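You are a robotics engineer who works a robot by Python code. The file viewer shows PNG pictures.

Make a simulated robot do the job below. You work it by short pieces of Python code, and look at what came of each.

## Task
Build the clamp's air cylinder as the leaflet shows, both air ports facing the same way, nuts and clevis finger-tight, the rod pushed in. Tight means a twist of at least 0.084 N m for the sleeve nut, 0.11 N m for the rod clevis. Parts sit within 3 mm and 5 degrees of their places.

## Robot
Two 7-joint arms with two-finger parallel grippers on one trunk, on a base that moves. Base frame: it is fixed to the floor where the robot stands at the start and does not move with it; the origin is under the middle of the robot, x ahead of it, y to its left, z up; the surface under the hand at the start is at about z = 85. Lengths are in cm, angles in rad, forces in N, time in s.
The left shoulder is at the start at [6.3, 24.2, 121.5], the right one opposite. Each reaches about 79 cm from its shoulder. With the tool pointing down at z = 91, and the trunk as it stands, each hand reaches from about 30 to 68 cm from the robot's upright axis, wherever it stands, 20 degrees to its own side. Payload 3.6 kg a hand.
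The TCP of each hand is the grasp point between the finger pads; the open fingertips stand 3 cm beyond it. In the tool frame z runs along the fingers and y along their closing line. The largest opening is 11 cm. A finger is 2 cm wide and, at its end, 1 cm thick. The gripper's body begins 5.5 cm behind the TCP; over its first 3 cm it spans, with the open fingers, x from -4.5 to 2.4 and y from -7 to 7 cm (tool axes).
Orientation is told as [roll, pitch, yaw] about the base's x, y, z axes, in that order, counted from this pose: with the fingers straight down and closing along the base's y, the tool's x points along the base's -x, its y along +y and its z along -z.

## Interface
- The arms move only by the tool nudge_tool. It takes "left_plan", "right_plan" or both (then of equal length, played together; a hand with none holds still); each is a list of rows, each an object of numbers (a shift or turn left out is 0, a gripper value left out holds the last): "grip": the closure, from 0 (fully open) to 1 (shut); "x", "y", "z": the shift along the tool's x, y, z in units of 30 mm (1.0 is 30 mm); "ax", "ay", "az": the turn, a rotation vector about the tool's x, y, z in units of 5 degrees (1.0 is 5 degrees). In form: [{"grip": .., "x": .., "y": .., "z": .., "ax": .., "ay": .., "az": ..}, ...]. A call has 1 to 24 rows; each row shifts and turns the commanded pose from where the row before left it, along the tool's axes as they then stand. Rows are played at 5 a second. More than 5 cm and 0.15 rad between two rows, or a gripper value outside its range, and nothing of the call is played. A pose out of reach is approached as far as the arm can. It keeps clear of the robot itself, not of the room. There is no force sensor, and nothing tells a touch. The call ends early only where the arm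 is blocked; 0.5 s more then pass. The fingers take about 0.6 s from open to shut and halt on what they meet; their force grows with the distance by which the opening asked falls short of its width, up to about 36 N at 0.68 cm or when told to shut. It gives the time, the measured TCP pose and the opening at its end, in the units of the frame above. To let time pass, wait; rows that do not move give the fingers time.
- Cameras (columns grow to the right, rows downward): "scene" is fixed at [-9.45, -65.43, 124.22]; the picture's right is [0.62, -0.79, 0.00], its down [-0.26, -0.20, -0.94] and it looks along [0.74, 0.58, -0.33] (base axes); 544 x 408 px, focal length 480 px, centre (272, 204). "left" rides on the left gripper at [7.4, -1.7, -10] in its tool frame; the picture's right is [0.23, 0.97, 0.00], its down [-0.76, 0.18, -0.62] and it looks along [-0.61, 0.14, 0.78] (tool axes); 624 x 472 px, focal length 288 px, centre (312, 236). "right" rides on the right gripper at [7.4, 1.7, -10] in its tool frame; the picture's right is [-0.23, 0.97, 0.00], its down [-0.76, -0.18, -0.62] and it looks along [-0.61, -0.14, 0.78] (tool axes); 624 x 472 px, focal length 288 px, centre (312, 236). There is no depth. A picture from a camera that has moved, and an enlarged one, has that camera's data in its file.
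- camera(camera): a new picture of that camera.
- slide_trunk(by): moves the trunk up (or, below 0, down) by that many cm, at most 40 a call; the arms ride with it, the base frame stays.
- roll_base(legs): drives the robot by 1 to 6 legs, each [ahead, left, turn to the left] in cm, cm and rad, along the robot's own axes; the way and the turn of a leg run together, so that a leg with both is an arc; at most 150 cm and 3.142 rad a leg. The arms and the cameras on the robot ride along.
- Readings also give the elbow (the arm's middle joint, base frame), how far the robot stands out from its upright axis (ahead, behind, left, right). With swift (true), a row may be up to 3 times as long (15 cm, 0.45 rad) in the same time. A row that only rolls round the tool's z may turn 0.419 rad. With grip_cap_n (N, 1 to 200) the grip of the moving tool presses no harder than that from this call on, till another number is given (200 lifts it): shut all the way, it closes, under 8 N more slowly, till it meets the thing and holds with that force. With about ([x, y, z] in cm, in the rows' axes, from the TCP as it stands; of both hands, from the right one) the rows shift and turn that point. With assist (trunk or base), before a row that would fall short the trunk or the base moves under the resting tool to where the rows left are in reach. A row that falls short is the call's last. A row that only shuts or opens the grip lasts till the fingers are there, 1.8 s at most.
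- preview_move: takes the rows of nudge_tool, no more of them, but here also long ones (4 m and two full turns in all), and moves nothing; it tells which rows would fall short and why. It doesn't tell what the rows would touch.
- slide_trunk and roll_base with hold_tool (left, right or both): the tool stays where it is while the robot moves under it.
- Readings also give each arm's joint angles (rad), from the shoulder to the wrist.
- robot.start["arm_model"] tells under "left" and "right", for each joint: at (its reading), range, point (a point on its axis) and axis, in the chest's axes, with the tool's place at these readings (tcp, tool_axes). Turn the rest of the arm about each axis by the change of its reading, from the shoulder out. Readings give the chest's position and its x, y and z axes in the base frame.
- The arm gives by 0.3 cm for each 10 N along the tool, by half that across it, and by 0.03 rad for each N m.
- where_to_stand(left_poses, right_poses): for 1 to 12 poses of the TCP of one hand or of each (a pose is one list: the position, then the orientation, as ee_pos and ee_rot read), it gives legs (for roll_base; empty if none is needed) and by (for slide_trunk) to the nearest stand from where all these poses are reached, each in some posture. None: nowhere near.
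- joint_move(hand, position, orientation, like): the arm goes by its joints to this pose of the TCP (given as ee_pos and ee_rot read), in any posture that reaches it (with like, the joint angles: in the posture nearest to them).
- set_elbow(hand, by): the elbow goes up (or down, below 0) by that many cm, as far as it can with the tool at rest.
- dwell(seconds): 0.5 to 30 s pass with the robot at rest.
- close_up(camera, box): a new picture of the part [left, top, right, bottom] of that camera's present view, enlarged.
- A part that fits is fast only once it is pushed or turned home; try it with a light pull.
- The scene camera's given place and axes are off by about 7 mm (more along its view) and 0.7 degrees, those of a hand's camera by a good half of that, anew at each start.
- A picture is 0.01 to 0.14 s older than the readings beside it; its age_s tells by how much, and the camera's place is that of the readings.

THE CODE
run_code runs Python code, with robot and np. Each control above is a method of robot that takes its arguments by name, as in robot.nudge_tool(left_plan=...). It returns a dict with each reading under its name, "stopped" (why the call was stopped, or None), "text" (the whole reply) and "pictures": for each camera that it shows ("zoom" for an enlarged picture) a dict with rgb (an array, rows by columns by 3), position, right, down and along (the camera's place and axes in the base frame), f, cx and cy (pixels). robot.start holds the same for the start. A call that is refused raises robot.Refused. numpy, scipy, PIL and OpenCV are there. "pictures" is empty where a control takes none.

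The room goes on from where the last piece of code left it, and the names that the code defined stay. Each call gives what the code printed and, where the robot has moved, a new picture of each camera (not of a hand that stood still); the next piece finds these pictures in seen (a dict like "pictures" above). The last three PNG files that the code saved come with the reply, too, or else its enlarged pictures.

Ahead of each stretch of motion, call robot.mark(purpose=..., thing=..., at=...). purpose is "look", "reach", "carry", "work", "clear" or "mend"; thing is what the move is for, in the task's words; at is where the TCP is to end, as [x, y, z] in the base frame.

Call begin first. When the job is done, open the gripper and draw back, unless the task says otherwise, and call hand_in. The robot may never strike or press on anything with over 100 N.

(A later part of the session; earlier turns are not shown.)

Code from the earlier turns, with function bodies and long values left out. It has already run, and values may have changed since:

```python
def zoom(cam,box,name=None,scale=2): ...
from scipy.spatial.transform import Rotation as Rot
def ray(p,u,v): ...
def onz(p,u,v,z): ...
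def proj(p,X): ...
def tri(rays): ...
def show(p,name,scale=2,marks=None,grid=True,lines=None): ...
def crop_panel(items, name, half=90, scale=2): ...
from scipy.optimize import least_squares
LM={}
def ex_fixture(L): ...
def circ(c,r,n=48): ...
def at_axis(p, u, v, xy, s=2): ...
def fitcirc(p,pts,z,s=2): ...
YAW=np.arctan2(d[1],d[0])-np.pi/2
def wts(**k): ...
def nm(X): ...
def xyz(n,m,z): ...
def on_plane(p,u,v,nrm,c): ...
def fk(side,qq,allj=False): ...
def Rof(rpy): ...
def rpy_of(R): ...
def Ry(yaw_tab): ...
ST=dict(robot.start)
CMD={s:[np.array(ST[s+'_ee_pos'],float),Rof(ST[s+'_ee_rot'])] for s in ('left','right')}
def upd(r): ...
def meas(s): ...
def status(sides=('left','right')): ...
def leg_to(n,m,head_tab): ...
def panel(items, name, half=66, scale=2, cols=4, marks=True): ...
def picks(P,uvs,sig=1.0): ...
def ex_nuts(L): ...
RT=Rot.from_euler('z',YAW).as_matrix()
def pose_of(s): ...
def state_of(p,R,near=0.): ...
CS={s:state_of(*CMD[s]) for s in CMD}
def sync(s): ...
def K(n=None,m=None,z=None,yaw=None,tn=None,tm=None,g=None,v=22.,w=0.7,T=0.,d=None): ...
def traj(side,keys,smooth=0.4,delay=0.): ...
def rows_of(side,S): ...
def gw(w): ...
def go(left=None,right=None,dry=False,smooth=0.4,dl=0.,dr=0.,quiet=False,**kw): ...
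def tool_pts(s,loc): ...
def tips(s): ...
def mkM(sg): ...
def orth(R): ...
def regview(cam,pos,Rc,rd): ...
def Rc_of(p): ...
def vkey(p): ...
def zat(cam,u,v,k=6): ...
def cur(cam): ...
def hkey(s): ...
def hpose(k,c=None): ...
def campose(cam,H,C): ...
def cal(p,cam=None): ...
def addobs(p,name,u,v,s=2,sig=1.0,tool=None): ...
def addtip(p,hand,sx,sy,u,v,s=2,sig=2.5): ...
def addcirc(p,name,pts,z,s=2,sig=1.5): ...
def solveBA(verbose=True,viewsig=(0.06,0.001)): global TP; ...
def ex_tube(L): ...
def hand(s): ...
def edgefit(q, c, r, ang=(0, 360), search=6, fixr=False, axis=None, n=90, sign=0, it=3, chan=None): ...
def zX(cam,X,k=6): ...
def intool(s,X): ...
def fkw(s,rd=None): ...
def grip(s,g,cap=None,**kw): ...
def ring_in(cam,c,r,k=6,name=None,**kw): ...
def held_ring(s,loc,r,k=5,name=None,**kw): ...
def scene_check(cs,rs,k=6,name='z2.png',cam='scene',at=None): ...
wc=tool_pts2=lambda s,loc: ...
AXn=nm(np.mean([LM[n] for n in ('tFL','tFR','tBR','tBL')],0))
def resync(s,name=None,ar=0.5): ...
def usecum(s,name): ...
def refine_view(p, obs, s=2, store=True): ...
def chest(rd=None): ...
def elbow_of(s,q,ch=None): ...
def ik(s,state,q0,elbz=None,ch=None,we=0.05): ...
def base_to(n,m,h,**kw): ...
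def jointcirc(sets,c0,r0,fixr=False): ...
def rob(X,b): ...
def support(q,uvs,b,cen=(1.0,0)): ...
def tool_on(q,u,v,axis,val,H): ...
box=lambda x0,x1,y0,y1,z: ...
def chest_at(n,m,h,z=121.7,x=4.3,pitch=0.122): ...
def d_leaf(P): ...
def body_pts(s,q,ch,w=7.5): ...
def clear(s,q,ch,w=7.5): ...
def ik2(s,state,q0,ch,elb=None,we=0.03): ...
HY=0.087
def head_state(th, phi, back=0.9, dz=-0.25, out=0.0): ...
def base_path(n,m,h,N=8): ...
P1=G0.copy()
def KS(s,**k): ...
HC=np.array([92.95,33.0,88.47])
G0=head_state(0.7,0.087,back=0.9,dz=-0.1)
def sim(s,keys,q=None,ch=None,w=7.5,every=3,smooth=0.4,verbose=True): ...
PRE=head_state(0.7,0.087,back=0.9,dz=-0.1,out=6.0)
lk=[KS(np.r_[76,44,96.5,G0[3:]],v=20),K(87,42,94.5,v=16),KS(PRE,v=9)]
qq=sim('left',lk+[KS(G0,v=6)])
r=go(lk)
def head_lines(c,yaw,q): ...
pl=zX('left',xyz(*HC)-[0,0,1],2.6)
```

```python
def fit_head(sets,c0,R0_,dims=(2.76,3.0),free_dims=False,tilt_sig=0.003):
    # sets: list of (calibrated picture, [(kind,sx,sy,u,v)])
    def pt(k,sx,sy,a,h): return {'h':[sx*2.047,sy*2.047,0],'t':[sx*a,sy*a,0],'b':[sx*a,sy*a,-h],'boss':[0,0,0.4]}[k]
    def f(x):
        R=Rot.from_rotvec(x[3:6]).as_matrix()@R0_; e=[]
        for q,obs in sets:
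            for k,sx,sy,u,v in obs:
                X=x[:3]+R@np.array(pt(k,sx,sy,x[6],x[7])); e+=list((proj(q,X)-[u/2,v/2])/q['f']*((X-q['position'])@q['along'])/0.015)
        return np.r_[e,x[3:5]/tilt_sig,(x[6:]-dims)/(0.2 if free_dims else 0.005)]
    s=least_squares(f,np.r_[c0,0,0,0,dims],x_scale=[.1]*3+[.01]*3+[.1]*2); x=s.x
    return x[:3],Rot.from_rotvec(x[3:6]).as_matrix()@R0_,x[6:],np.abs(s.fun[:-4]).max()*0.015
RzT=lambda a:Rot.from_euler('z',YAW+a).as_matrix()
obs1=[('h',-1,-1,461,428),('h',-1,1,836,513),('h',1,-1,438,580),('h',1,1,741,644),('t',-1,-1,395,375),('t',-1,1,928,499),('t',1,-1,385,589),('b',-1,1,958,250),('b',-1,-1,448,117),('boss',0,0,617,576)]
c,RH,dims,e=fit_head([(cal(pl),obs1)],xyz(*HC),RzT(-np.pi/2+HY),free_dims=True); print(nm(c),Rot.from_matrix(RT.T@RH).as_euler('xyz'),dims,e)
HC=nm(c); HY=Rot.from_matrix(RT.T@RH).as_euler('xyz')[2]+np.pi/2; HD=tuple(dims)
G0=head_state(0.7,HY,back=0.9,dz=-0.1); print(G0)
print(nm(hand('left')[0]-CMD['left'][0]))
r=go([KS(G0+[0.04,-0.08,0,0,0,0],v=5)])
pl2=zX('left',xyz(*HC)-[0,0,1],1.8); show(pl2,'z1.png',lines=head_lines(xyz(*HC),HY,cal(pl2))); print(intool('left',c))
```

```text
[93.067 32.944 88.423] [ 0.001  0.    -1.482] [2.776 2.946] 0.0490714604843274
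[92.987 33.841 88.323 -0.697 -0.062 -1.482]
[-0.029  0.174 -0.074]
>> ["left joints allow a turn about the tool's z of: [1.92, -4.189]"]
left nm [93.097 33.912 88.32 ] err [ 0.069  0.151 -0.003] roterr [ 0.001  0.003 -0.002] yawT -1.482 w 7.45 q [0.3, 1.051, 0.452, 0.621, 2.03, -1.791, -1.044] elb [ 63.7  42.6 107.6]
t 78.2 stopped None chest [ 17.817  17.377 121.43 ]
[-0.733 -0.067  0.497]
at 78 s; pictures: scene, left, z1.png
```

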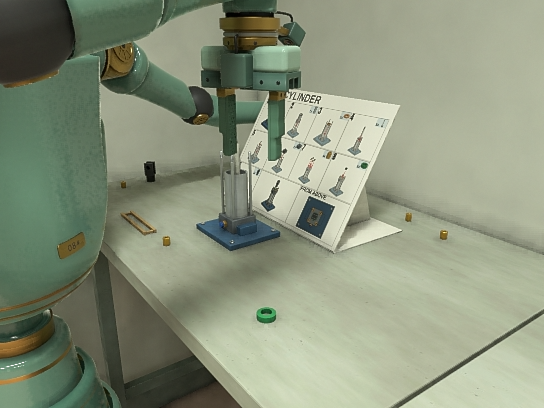

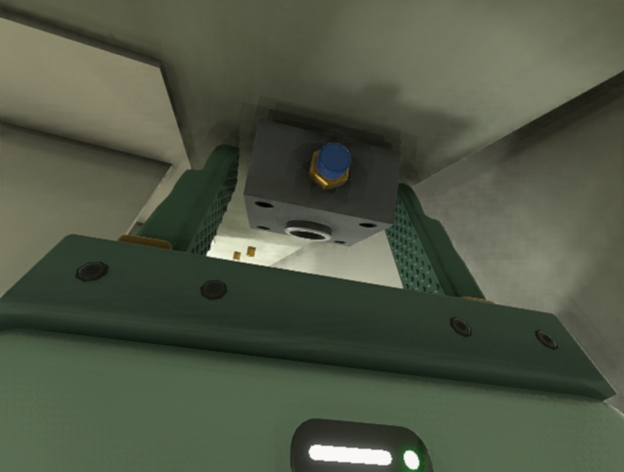

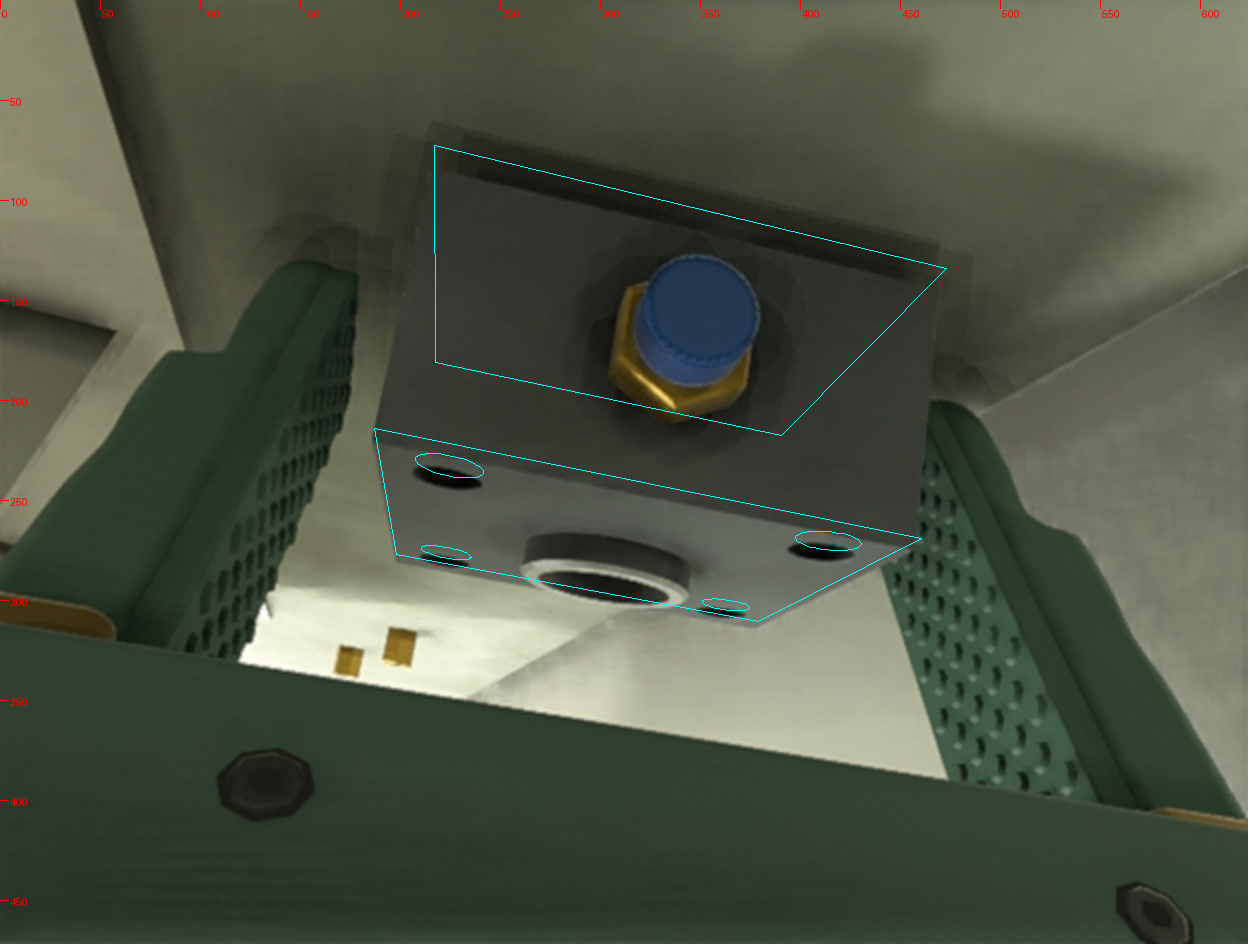

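```python
grip('left',1.0,cap=200)
robot.mark(purpose='carry',thing='cylinder head',at=list(xyz(AXn[0]-0.9,AXn[1],101.1)))
lk=[K(d=[-0.1,0.6,3],v=7),K(90.5,40,94,v=12),K(85,43.5,95.5,v=18),K(76,46,97.5),K(62,45,101)]
qq=sim('left',lk,w=5.5,every=4)
print(ST['left_gripper_width'])
if 5.1<ST['left_gripper_width']<5.7:
    r=go(lk)
    pl3=zX('left',wc('left',[0,0,1.5]),1.8); show(pl3,'z1.png')
```

```text
grip left 5.59 t 79.2 None
[93.  33.8 88.7] 0.0 [ 0.27  1.05  0.47  0.66  2.04 -1.79 -1.02] [ 63.4  43.  107.3] {'leaf': (3.4, 'fore'), 'back': (1.8, 'body'), 'side': (17.6, 'wrist')}
[91.5 37.6 92.9] 0.0 [-0.    1.09  0.71  0.83  2.16 -1.9  -0.89] [ 61.7  46.7 108.2] {'leaf': (7.3, 'fore'), 'back': (3.3, 'body'), 'side': (13.8, 'wrist')}
[82.  44.3 96.2] 0.0 [-0.53  0.85  1.25  1.32  2.33 -2.11 -0.65] [ 52.5  53.6 105.9] {'leaf': (7.0, 'fing'), 'back': (12.9, 'body'), 'side': (7.1, 'wrist')}
[ 66.   45.3 100. ] 0.0 [-0.86  0.42  1.5   1.95  2.55 -2.13 -0.47] [ 37.3  57.5 105.9] {'leaf': (7.0, 'fing'), 'back': (28.8, 'body'), 'side': (6.1, 'wrist')}
[ 62.  45. 101.] 0.0 [-0.92  0.31  1.55  2.07  2.61 -2.13 -0.46] [ 33.4  57.4 106.5] {'leaf': (9.5, 'fing'), 'back': (32.8, 'body'), 'side': (6.4, 'upper')}
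worst {'leaf': (3.4, 'fore'), 'back': (1.8, 'body'), 'side': (5.7, 'wrist'), 'table': (4.8, 'cam'), 'ftab': (0.7, 'fing')}
5.59
>> ["left joints allow a turn about the tool's z of: [2.967, -3.665]"]
left nm [ 61.925  44.895 100.73 ] err [-0.075 -0.105 -0.27 ] roterr [0.002 0.001 0.002] yawT -1.479 w 5.59 q [-0.927, 0.307, 1.538, 2.073, 2.594, -2.108, -0.475] elb [ 33.2  57.6 106.8]
t 82.7 stopped None chest [ 17.824  17.389 121.38 ]
at 83 s; pictures: scene, left, z1.png
```

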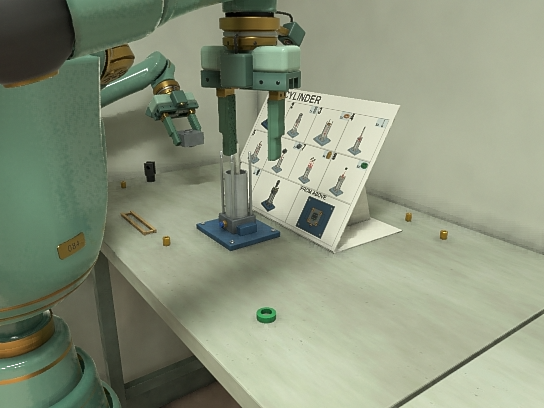

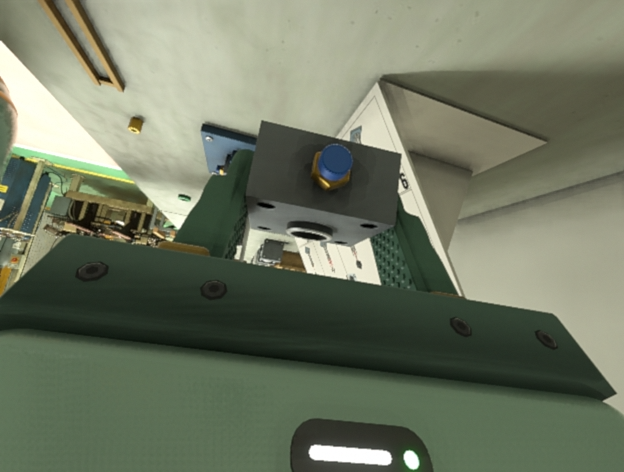

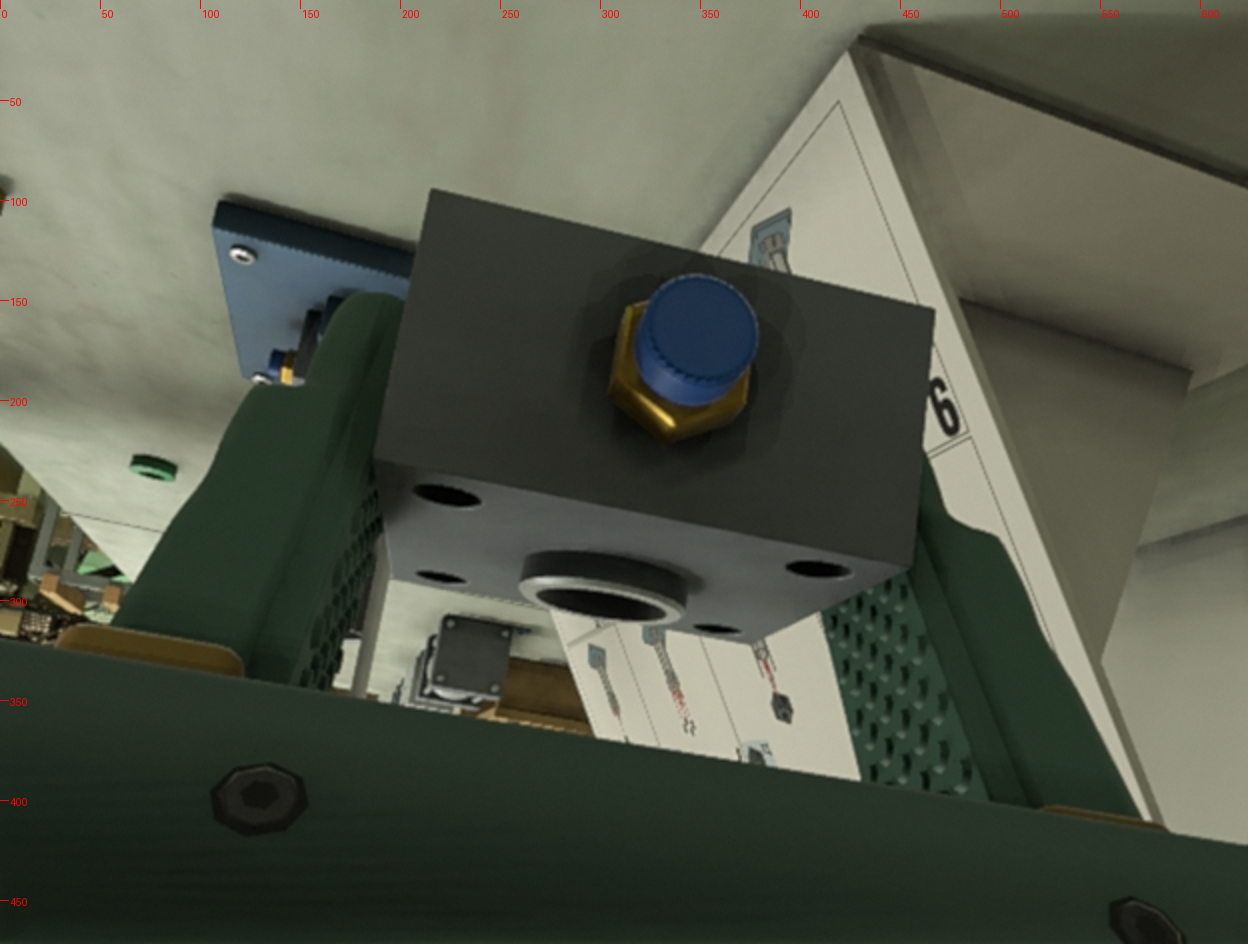

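```python
obs3=[('b',-1,-1,431,188),('b',-1,1,935,310),('t',-1,-1,375,459),('t',-1,1,913,567),('h',-1,-1,448,496),('h',-1,1,818,569),('h',1,-1,441,577),('h',1,1,717,629),('boss',0,0,602,598),('t',1,-1,393,579)]
P_,R_=hand('left')
c,RH,dims,e=fit_head([(cal(pl3),obs3)],P_+R_@[-0.73,0,0.5],RzT(-np.pi/2+HY),dims=(2.79,2.95),free_dims=True,tilt_sig=0.05); print(nm(c),Rot.from_matrix(RT.T@RH).as_euler('xyz'),dims,e)
HIN=(R_.T@(c-P_),R_.T@RH); print(HIN); HD=tuple(dims)
qq=np.array(ST['left_joint angles'])
for b in base_path(11,2.3,0.12,8):
    ch=chest_at(*b); qq,e,el=ik2('left',CS['left'],qq,ch); print(np.round(b,2),e,qq.round(2),el)
```

```text
[ 62.073  43.791 100.926] [ 0.     0.001 -1.485] [2.784 2.951] 0.07008925475262832
(array([-0.964, -0.005,  0.6  ]), array([[-0.766, -0.004, -0.643],
       [-0.004,  1.   , -0.002],
       [ 0.643,  0.001, -0.766]]))
[13.64 18.96 -0.8 ] 0.0 [-0.86  0.51  1.42  2.02  2.55 -2.08 -0.45] [ 33.4  58.8 106.7]
[12.33 16.84 -0.67] 0.0 [-0.76  0.71  1.28  1.94  2.51 -2.05 -0.46] [ 33.4  59.6 107. ]
[11.31 14.56 -0.54] 0.0 [-0.64  0.9   1.09  1.84  2.48 -1.99 -0.5 ] [ 33.1  60.1 108.1]
[10.6  12.17 -0.41] 0.0 [-0.48  1.11  0.83  1.72  2.48 -1.88 -0.61] [ 32.6  60.5 110.5]
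[10.21  9.7  -0.28] 0.0 [-0.07  1.28  0.31  1.58  2.51 -1.78 -0.73] [ 32.2  60.  113.1]
[10.14  7.21 -0.14] 0.0 [ 0.57  1.09 -0.12  1.41  2.47 -2.07 -0.59] [ 32.6  56.1 109.4]
[10.41  4.72 -0.01] 0.0 [ 0.89  0.9  -0.32  1.21  2.44 -2.25 -0.57] [ 33.1  52.5 108.9]
[11.    2.3   0.12] 0.0 [ 1.11  0.7  -0.43  0.97  2.39 -2.37 -0.62] [ 33.8  48.8 110.1]
at 83 s; pictures: none, as the robot has not moved
```

```python
for i in range(3):
    r=base_to(11,2.3,0.12,hold_tool='left'); last=r['text'].split('\n')[-1]; print(last[:60]); status()
    if 'cut short' not in r['text'] or r['stopped'] or ST['left_joint angles'][1]>1.6: break
```

```text
base [10.11  12.071  0.   ] -0.39806522971088487 None [51.2, 32.6, 66.8, 33.7]
cut short: leg 1
left nm [ 61.441  45.19  100.75 ] err [-0.042 -0.041 -0.006] roterr [ 0.     0.    -0.001] yawT -1.466 w 5.59 q [-0.436, 1.079, 0.812, 1.728, 2.461, -1.908, -0.576] elb [ 32.   60.2 109.5]
right nm [ 51.951  -5.746 112.49 ] err [ 0.038  0.054 -0.1  ] roterr [-0.  0. -0.] yawT -2.094 w 5.12 q [1.806, 0.199, -1.393, 1.562, -2.241, 2.211, -0.845] elb [ 34.  -27.5 125.6]
t 88.0 stopped None chest [ 14.287  10.371 121.7  ]
base [9.844 8.998 0.   ] -0.25506522971088486 None [51.3, 32.1, 64.8, 33.7]
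cut short: leg 1
left nm [ 61.474  45.22  100.7  ] err [-0.089 -0.021 -0.011] roterr [ 0.     0.001 -0.001] yawT -1.466 w 5.59 q [-0.108, 1.321, 0.298, 1.58, 2.524, -1.71, -0.777] elb [ 31.3  60.5 114.1]
right nm [ 53.96   -2.572 112.46 ] err [ 0.042  0.004 -0.068] roterr [ 0.    -0.001 -0.   ] yawT -1.953 w 5.12 q [1.808, 0.199, -1.393, 1.562, -2.241, 2.211, -0.845] elb [ 39.2 -26.8 125.5]
t 89.7 stopped None chest [ 14.39   8.2  121.72]
base [11.164  2.171  0.   ] 0.10593477028911519 None [60.9, 31.5, 54.4, 33.7]
chest axes: [[0.976, -0.1801, -0.1227], [0.1814, 0.9834, -0.
left nm [ 61.958  44.571 100.55 ] err [ 0.032 -0.048 -0.021] roterr [-0.001  0.001  0.001] yawT -1.467 w 5.59 q [1.082, 0.798, -0.552, 1.059, 2.424, -2.206, -0.668] elb [ 32.6  50.7 110.6]
right nm [ 56.289   7.176 112.53 ] err [ 0.091  0.013 -0.062] roterr [-0.     0.    -0.001] yawT -1.59 w 5.12 q [1.806, 0.199, -1.393, 1.562, -2.241, 2.211, -0.845] elb [ 51.2 -20.9 125.6]
t 93.3 stopped None chest [ 15.623   3.173 121.73 ]
at 93 s; pictures: scene, right
```

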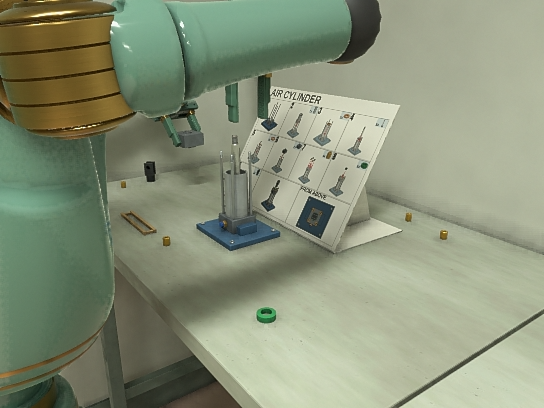

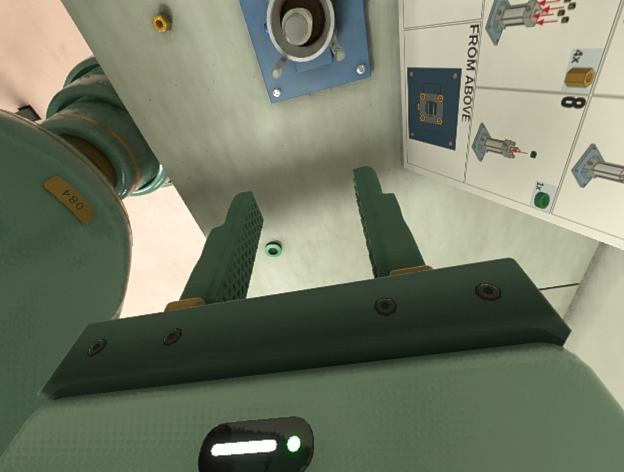

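```python
AXn=nm(np.mean([LM[n] for n in ('tFL','tFR','tBR','tBL')],0)); AX=xyz(*AXn); d=nm(LM['tFL']-LM['tFR']+LM['tBL']-LM['tBR']); FY=float(np.arctan2(-d[0],d[1])); print(AXn,FY)
def tool_for_head(z,near=0.):
    R=RzT(FY)@HIN[1].T; P=np.r_[AX[:2],z]-R@HIN[0]; return state_of(P,R,near)
H1=tool_for_head(109.6); print(H1)
Hup=H1.copy(); Hup[2]+=3
mid=(CS['left']+Hup)/2; mid[:3]=[59,31,111]
lk=[KS(mid),KS(Hup,v=16),KS(H1,v=4)]
rk=[K(53,-11,114,v=16,yaw=-np.pi/2)]
qq=sim('left',lk+[KS(tool_for_head(101.1),v=5)],w=5.5)
r=go(lk,rk,dry=True)
```

```text
[ 57.545  14.046 102.361] -0.005233356303648416
[ 56.421  14.052 109.44   -0.003  -0.698  -0.001]
[ 61.8  44.1 101. ] 0.0 [ 1.07  0.81 -0.55  1.12  2.41 -2.17 -0.62] [ 32.3  51.  110.3] {'leaf': (9.2, 'fing'), 'back': (33.1, 'body'), 'side': (7.6, 'wrist')}
[ 60.5  38.1 105.5] 0.0 [ 1.04  0.91 -0.6   1.59  2.23 -1.94 -0.1 ] [ 30.   52.8 111.1] {'leaf': (10.8, 'fing'), 'back': (34.9, 'body'), 'side': (11.0, 'upper')}
[ 59.1  31.6 110.3] 0.0 [ 1.19  0.92 -0.72  1.92  2.04 -1.88  0.56] [ 31.4  52.9 113.4] {'leaf': (14.5, 'fing'), 'back': (36.7, 'fing'), 'side': (10.9, 'upper')}
[ 57.9  23.7 111.6] 0.0 [ 1.35  0.78 -0.93  2.13  1.82 -1.98  1.3 ] [ 35.7  50.  115. ] {'leaf': (16.8, 'fing'), 'back': (38.5, 'fing'), 'side': (13.8, 'upper')}
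[ 56.7  15.8 112.3] 0.0 [ 1.55  0.53 -1.22  2.2   1.73 -2.19  2.08] [ 41.5  43.8 118.5] {'leaf': (19.0, 'fing'), 'back': (40.6, 'fing'), 'side': (20.0, 'upper')}
[ 56.4  14.1 110.5] 0.0 [ 1.55  0.47 -1.3   2.21  1.67 -2.23  2.24] [ 42.4  42.1 118.1] {'leaf': (18.5, 'fing'), 'back': (41.0, 'fing'), 'side': (21.7, 'upper')}
[ 56.4  14.1 107.9] 0.0 [ 1.48  0.48 -1.32  2.21  1.56 -2.2   2.21] [ 42.   42.2 115.9] {'leaf': (17.1, 'fing'), 'back': (41.0, 'fing'), 'side': (21.6, 'upper')}
[ 56.4  14.1 104.9] 0.0 [ 1.4   0.48 -1.35  2.21  1.45 -2.16  2.18] [ 41.4  42.3 113.7] {'leaf': (15.5, 'fing'), 'back': (41.0, 'fing'), 'side': (21.5, 'upper')}
[ 56.4  14.1 101.9] 0.0 [ 1.33  0.49 -1.38  2.2   1.33 -2.1   2.14] [ 40.7  42.4 111.6] {'leaf': (14.0, 'fing'), 'back': (41.0, 'fing'), 'side': (21.4, 'upper')}
[ 56.4  14.1 100.9] 0.0 [ 1.3   0.49 -1.39  2.19  1.28 -2.08  2.13] [ 40.4  42.4 111. ] {'leaf': (13.5, 'fing'), 'back': (41.0, 'fing'), 'side': (21.4, 'upper')}
worst {'leaf': (9.2, 'fing'), 'back': (33.1, 'body'), 'side': (7.6, 'wrist'), 'table': (17.1, 'cam'), 'ftab': (13.0, 'fing')}
rows 19 every row is in reach
at 93 s; pictures: scene
```

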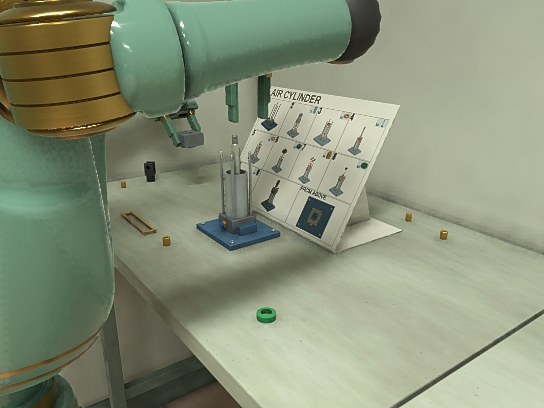

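```python
def tool_head(n,m,z,yaw,near=0.):
    R=RzT(yaw)@HIN[1].T; P=xyz(n,m,z)-R@HIN[0]; return state_of(P,R,near)
lk=[KS(tool_head(*a)) for a in ((61,38,106,-1.12),(60,31,110.5,-0.75),(58.7,23,112.3,-0.37))]+[KS(Hup,v=16),KS(H1,v=4)]
r=go(lk,rk)
def head_now():
    P_,R_=hand('left'); return P_+R_@HIN[0],R_@HIN[1]
def head_lines2(c,R,q):
    L=[]; a_,h_=HD
    for dz in (0,-h_): L.append(proj(q,[c+R@np.array([a*a_,b*a_,dz]) for a,b in((1,1),(1,-1),(-1,-1),(-1,1),(1,1))]))
    return L
c,RH=head_now(); print(nm(c),Rot.from_matrix(RT.T@RH).as_euler('xyz'))
ps=zX('scene',c-[0,0,4],6); show(ps,'z2.png',lines=head_lines2(c,RH,cal(ps)))
pl=zX('left',c-[0,0,5],1.5); show(pl,'z1.png',lines=head_lines2(c,RH,cal(pl)),marks=proj(cal(pl),[LM[n] for n in ('tFL','tFR','tBL','tBR')]))
```

```text
>> ["left joints allow a turn about the tool's z of: [5.236, -0.698]", "right joints allow a turn about the tool's z of: [4.363, -2.094]"]
left nm [ 56.468  13.979 109.41 ] err [ 0.047 -0.074 -0.03 ] roterr [ 0.001  0.001 -0.004] yawT -0.004 w 5.59 q [1.496, 0.473, -1.281, 2.211, 1.632, -2.241, 2.224] elb [ 42.1  42.  116.9]
right nm [ 52.874 -11.168 114.08 ] err [-0.126 -0.168  0.08 ] roterr [-0.    -0.001 -0.001] yawT -1.572 w 5.12 q [1.836, 0.784, -1.344, 2.053, -2.147, 2.276, -0.979] elb [ 45.7 -38.  125.4]
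t 97.3 stopped None chest [ 15.584   3.13  121.73 ]
[ 57.571  14.005 109.581] [ 0.    0.   -0.01]
at 97 s; pictures: scene, right, left, z2.png, z1.png
```

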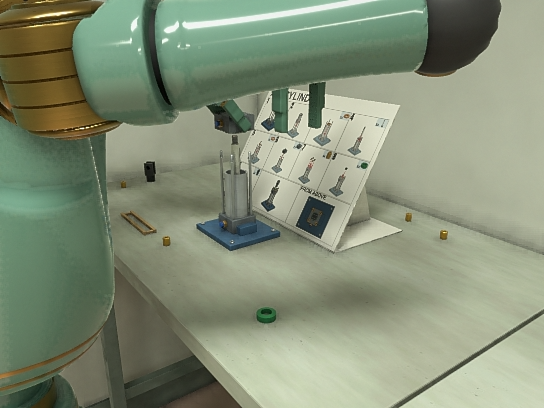

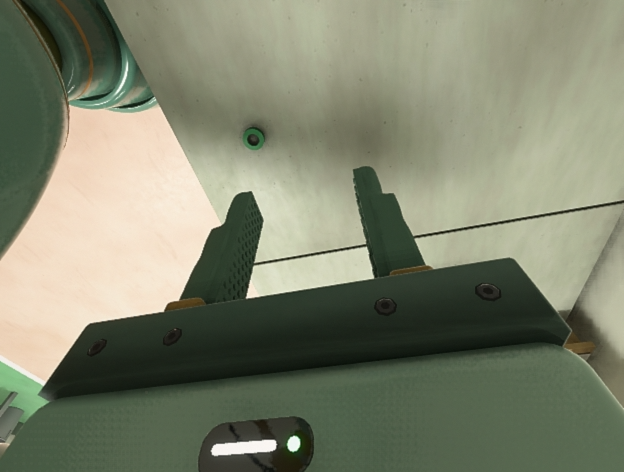

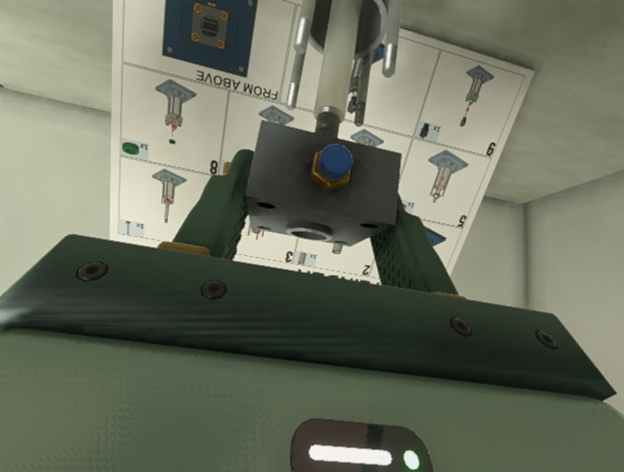

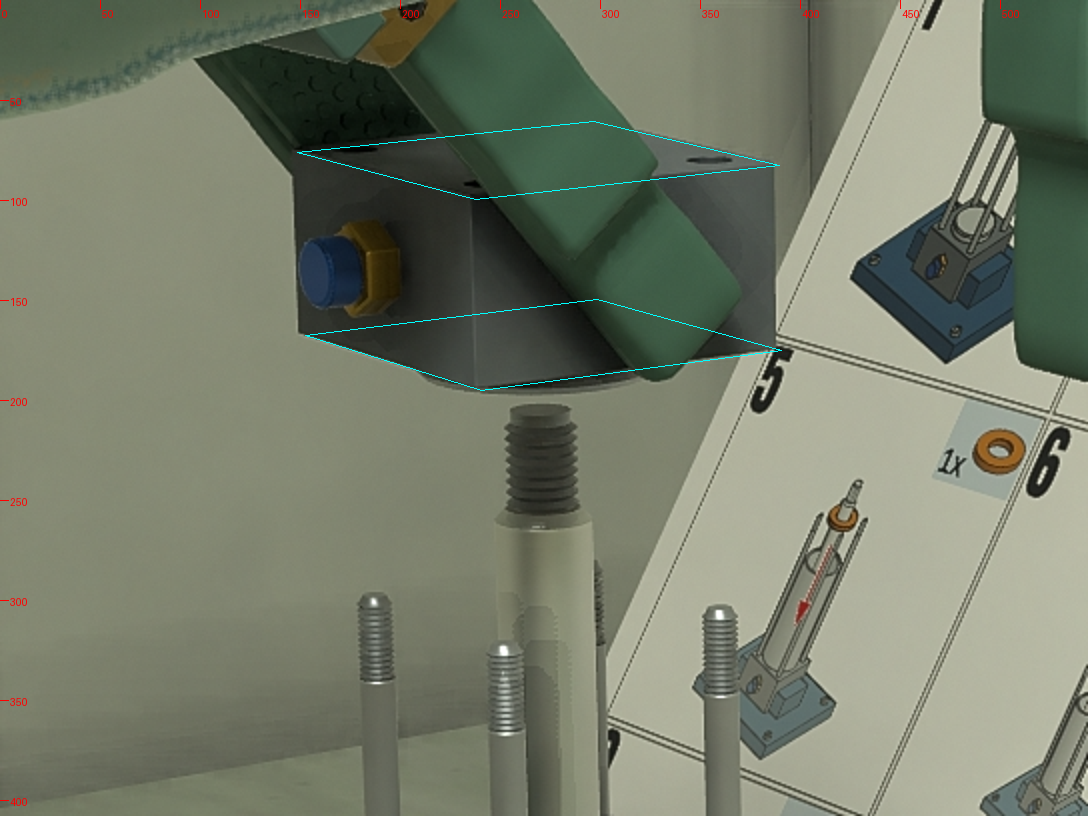

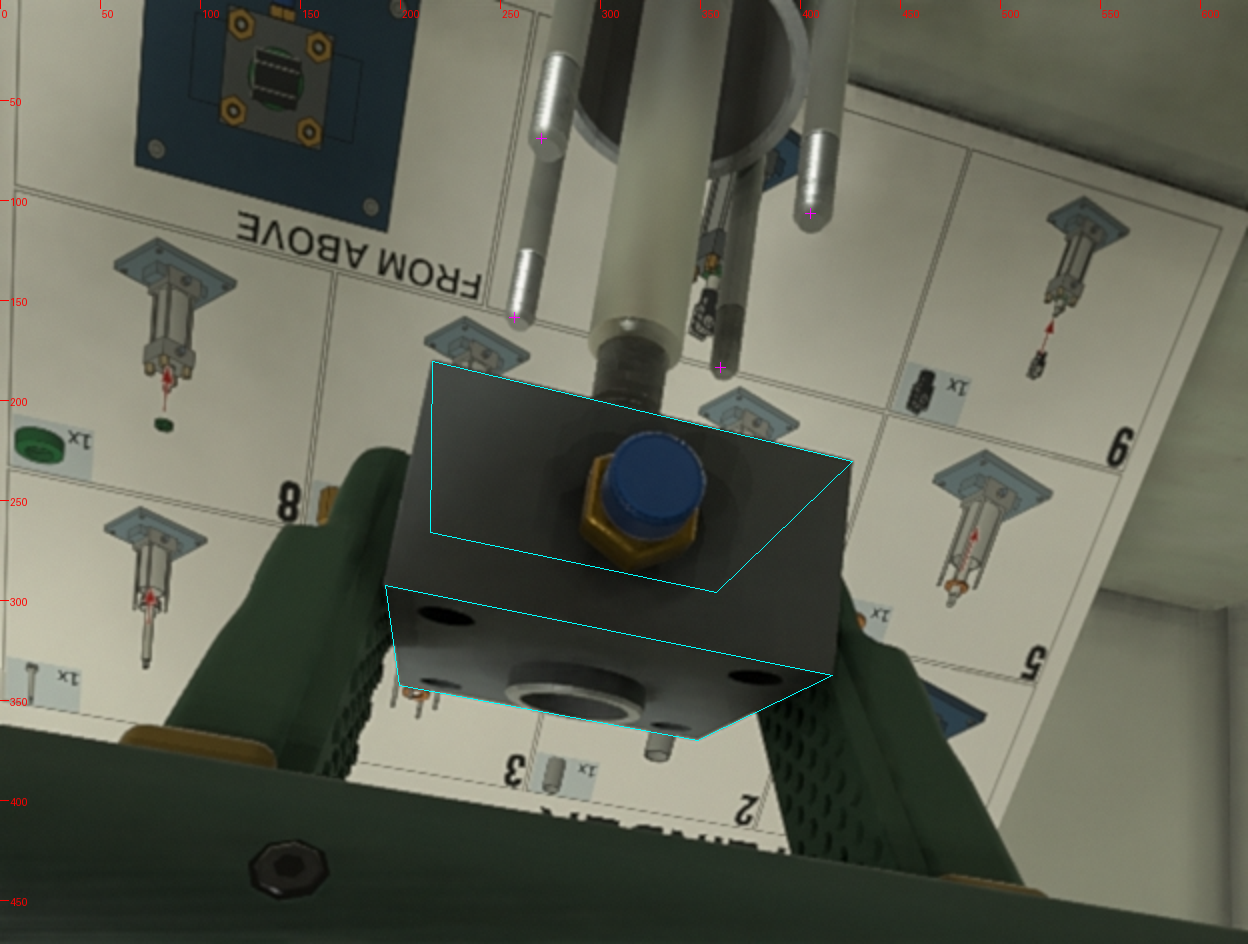

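```python
pl4=zX('left',np.r_[AX[:2],103.2],3.5); show(pl4,'z1.png',marks=proj(cal(pl4),[LM[n] for n in ('tFL','tFR','tBL','tBR')]))
show(ps,'z2.png',marks=proj(cal(ps),[LM[n] for n in ('tFL','tFR','tBL','tBR')]))
```

```text
at 97 s; pictures: z1.png, z2.png
```

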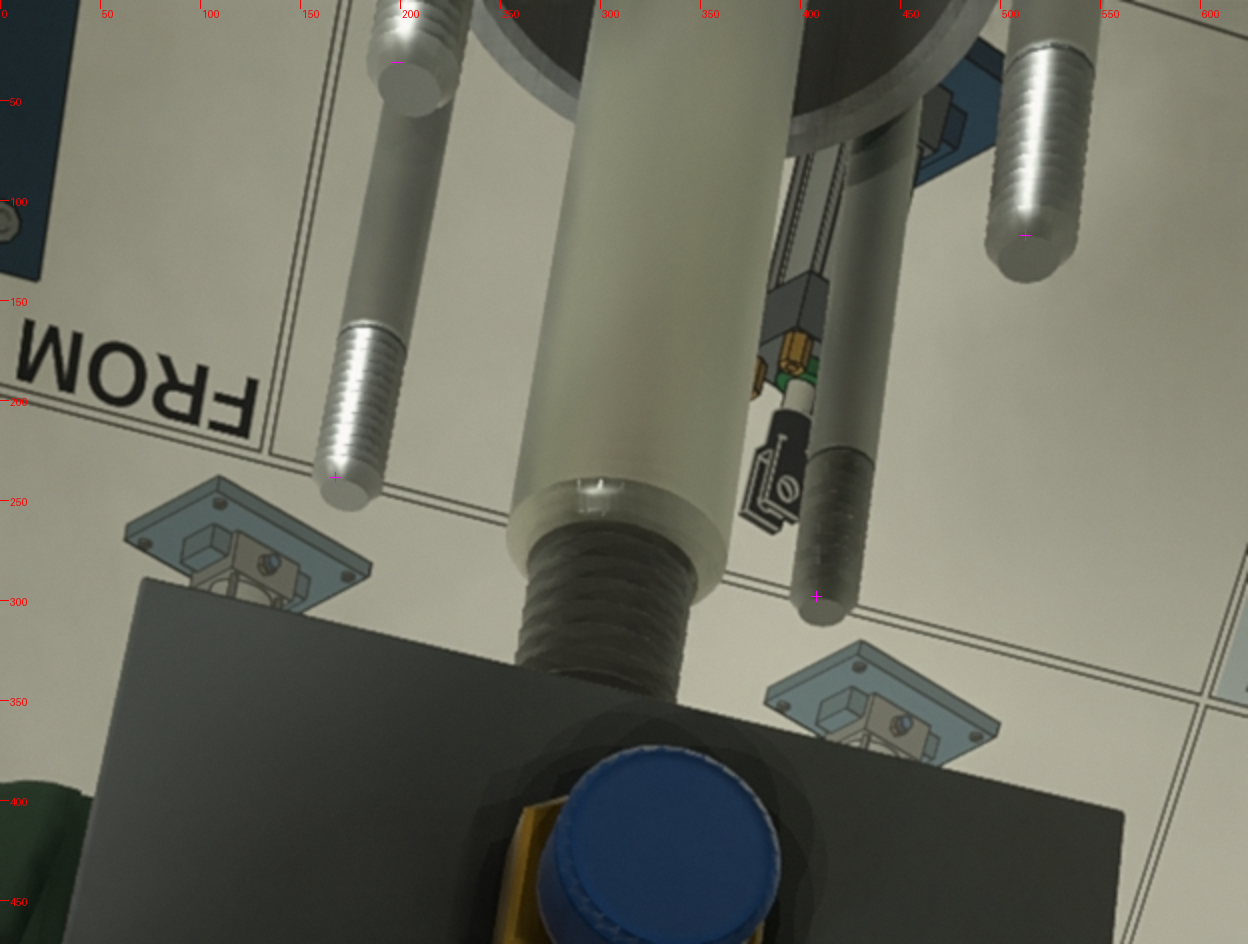

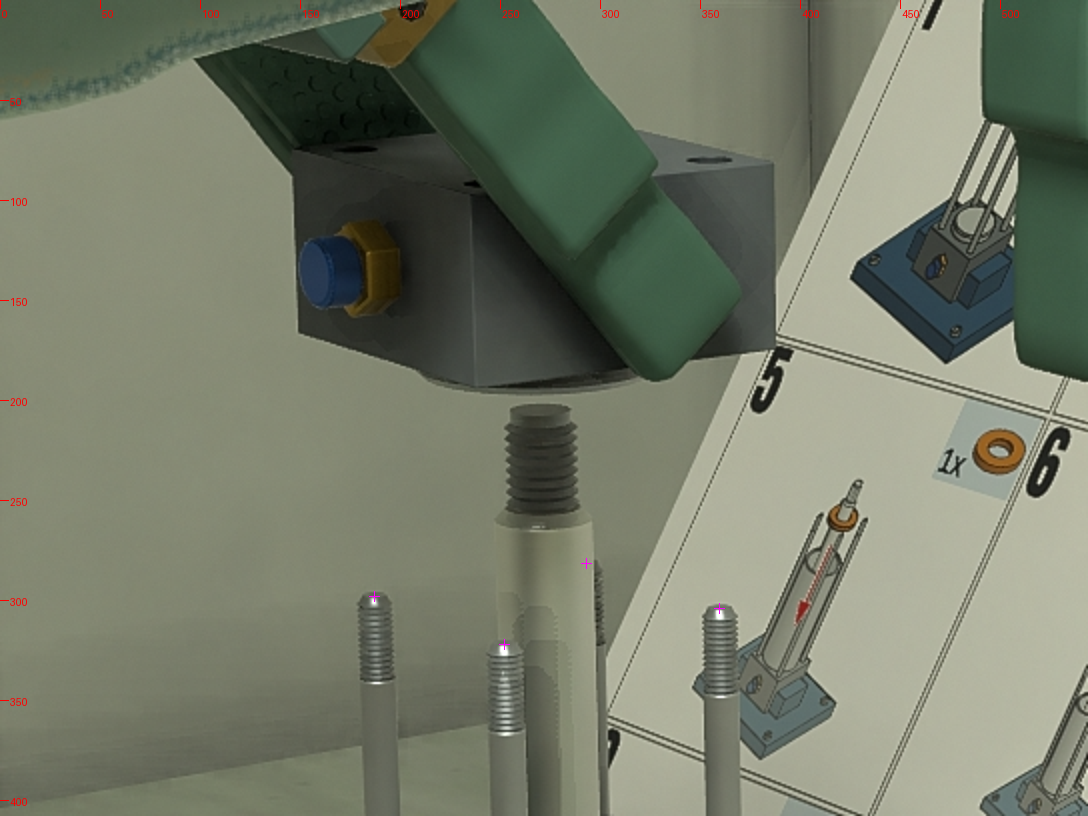

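```python
refine_view(pl4,[('tFR',408,89),('tFL',1027,259),('tBR',346,493),('tBL',822,611)])
refine_view(pl,[('tFR',*((np.array([408,89])/2-[pl4['cx'],pl4['cy']])*pl['f']/pl4['f']+[pl['cx'],pl['cy']])*2),('tFL',*((np.array([1027,259])/2-[pl4['cx'],pl4['cy']])*pl['f']/pl4['f']+[pl['cx'],pl['cy']])*2),('tBR',*((np.array([346,493])/2-[pl4['cx'],pl4['cy']])*pl['f']/pl4['f']+[pl['cx'],pl['cy']])*2),('tBL',*((np.array([822,611])/2-[pl4['cx'],pl4['cy']])*pl['f']/pl4['f']+[pl['cx'],pl['cy']])*2),('lfL',1222,228),('lfM',969,150)],store=False)
obsS=[('b',-1,1,299,332),('t',-1,-1,472,195),('b',-1,-1,477,386),('t',1,-1,773,163),('b',1,-1,776,348),('h',-1,1,357,149),('h',1,-1,709,160)]
obsL=[('b',-1,-1,142,577),('b',-1,1,1125,813)]
obsL2=[('h',-1,-1,447,616),('h',-1,1,755,677),('h',1,-1,440,684),('h',1,1,670,727),('t',-1,-1,386,585),('t',-1,1,832,675)]
c,RH=head_now(); print('by hand',nm(c),Rot.from_matrix(RT.T@RH).as_euler('xyz'))
c2,RH2,dims,e=fit_head([(cal(ps),obsS),(cal(pl4),obsL),(cal(pl),obsL2)],c,RH,dims=HD,free_dims=True,tilt_sig=0.05); print(nm(c2),Rot.from_matrix(RT.T@RH2).as_euler('xyz'),dims,e)
print('rod top',nm(at_axis(cal(ps),540,409,AX)),AXn)
```

```text
view corr [-0.131 -0.088 -0.031] [-0.2  0.1 -0.3] res [ 0.004 -0.008  0.015 -0.004 -0.018  0.007 -0.005  0.001]
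view corr [-0.145 -0.097 -0.017] [ 1.4  0.2 -0.1] res [ 0.003 -0.004  0.008 -0.007 -0.02   0.009 -0.011 -0.003 -0.011  0.013  0.027 -0.012]
by hand [ 57.427  13.908 109.563] [ 0.001  0.001 -0.01 ]
[ 57.395  13.899 109.612] [-0.002  0.    -0.01 ] [2.782 2.925] 0.091245074642199
rod top [ 57.533  14.053 105.557] [ 57.545  14.046 102.361]
at 97 s; pictures: none, as the robot has not moved
```

```python
r=go([K(d=[0.135,0.14,-0.3,0.0035,0,0.005],T=0.4),K(d=[0,0,-1.8],v=3.5),K(d=[0,0,-1.8],v=2.5)])
c,RH=head_now(); print(nm(c),Rot.from_matrix(RT.T@RH).as_euler('xyz'))
ps=zX('scene',c-[0,0,3],6); show(ps,'z2.png')
pl4=zX('left',np.r_[AX[:2],103.0],2.5); show(pl4,'z1.png')
```

```text
>> ["left joints allow a turn about the tool's z of: [5.236, -1.047]"]
left nm [ 56.512  14.18  105.48 ] err [-0.044 -0.013 -0.06 ] roterr [0.    0.001 0.001] yawT 0.006 w 5.59 q [1.381, 0.48, -1.302, 2.211, 1.482, -2.206, 2.185] elb [ 41.3  42.1 113.4]
t 99.8 stopped None chest [ 15.585   3.057 121.53 ]
[ 57.65   14.135 105.676] [ 0.     0.002 -0.001]
at 100 s; pictures: scene, left, z2.png, z1.png
```

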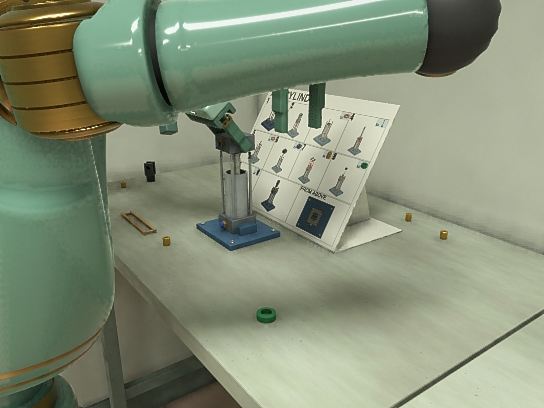

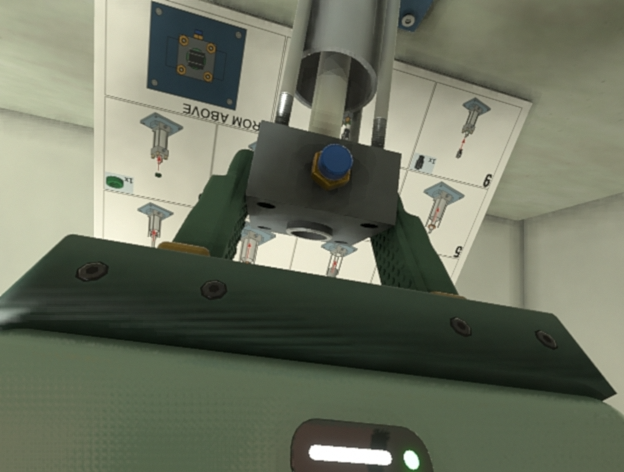

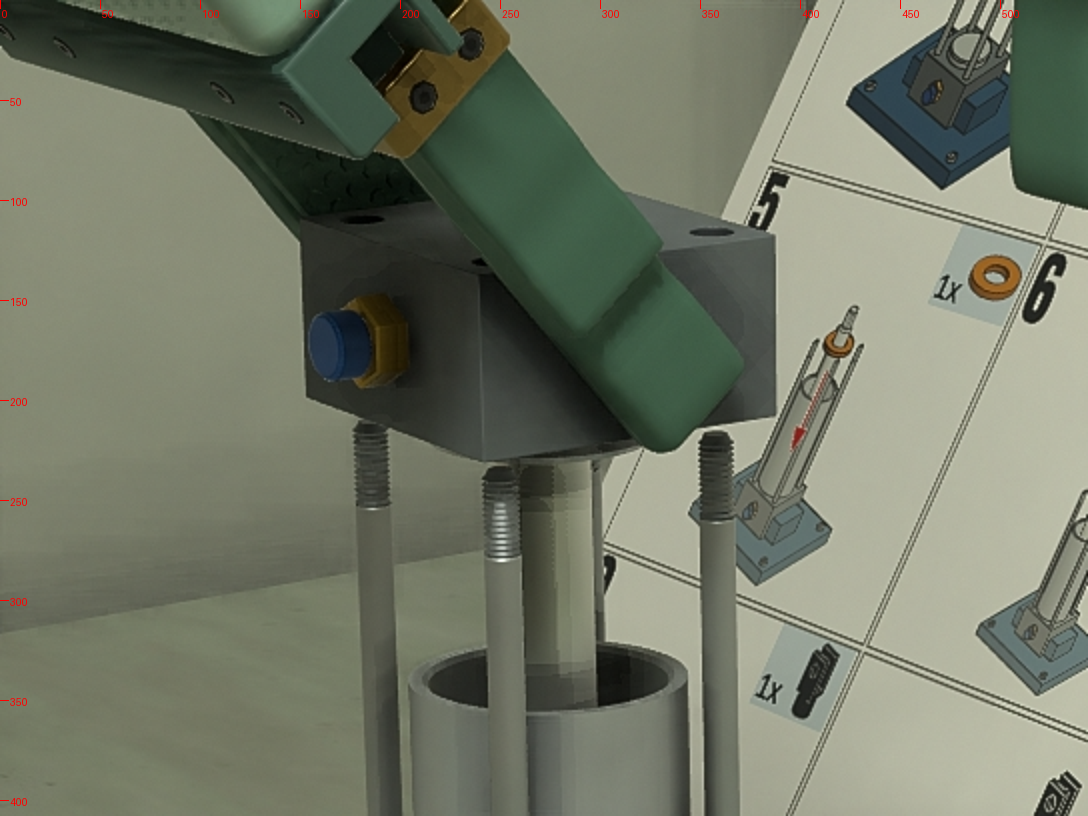

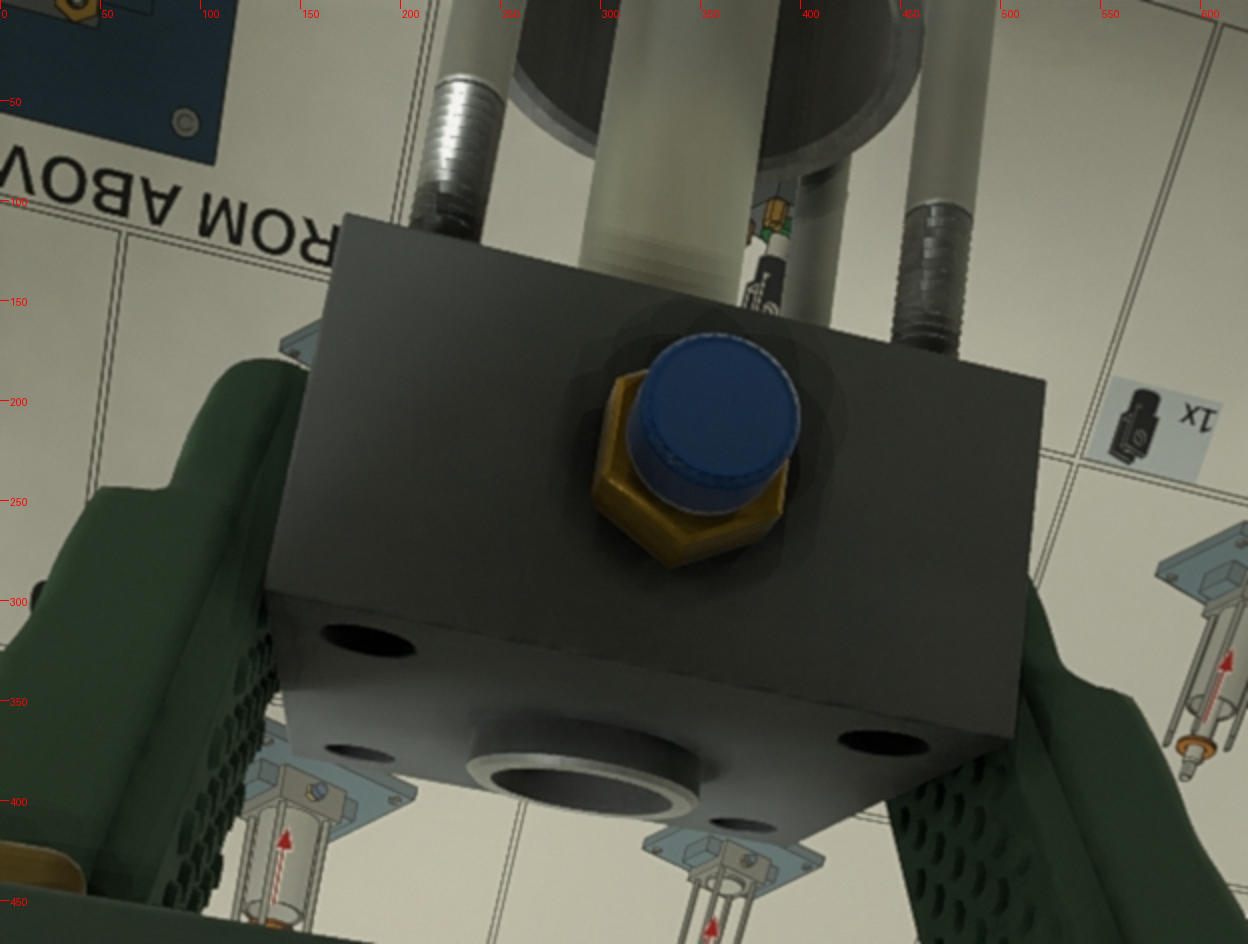

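```python
r=go([K(d=[0,0.035,-1.0],v=2),K(d=[0,0,-0.8],v=3)],quiet=True)
c,RH=head_now(); print(nm(c),Rot.from_matrix(RT.T@RH).as_euler('xyz'),nm(hand('left')[0]-CMD['left'][0]))
if (hand('left')[0]-CMD['left'][0])[2]<0.35:
    r=go([K(d=[0,0,-2.0],v=4),K(d=[0,0,-1.05],v=1.5)])
c,RH=head_now(); print(nm(c),Rot.from_matrix(RT.T@RH).as_euler('xyz'))
ps=zX('scene',c-[0,0,2],6); show(ps,'z2.png')
pl4=zX('left',c-[0,0,2],1.7); show(pl4,'z1.png')
```

```text
>> ["left joints allow a turn about the tool's z of: [5.236, -0.873]"]
[ 57.723  14.139 103.952] [ 0.     0.001 -0.002] [ 0.043 -0.086  0.053]
>> ["left joints allow a turn about the tool's z of: [5.585, -1.745]"]
left nm [ 56.555  14.141 100.74 ] err [-0.001 -0.087  0.05 ] roterr [ 0.     0.001 -0.002] yawT 0.003 w 5.59 q [1.262, 0.492, -1.349, 2.19, 1.281, -2.107, 2.11] elb [ 39.9  42.2 110. ]
t 103.2 stopped None chest [ 15.559   3.039 121.54 ]
[ 57.661  14.146 100.928] [-0.     0.002 -0.003]
at 103 s; pictures: scene, left, z2.png, z1.png
```

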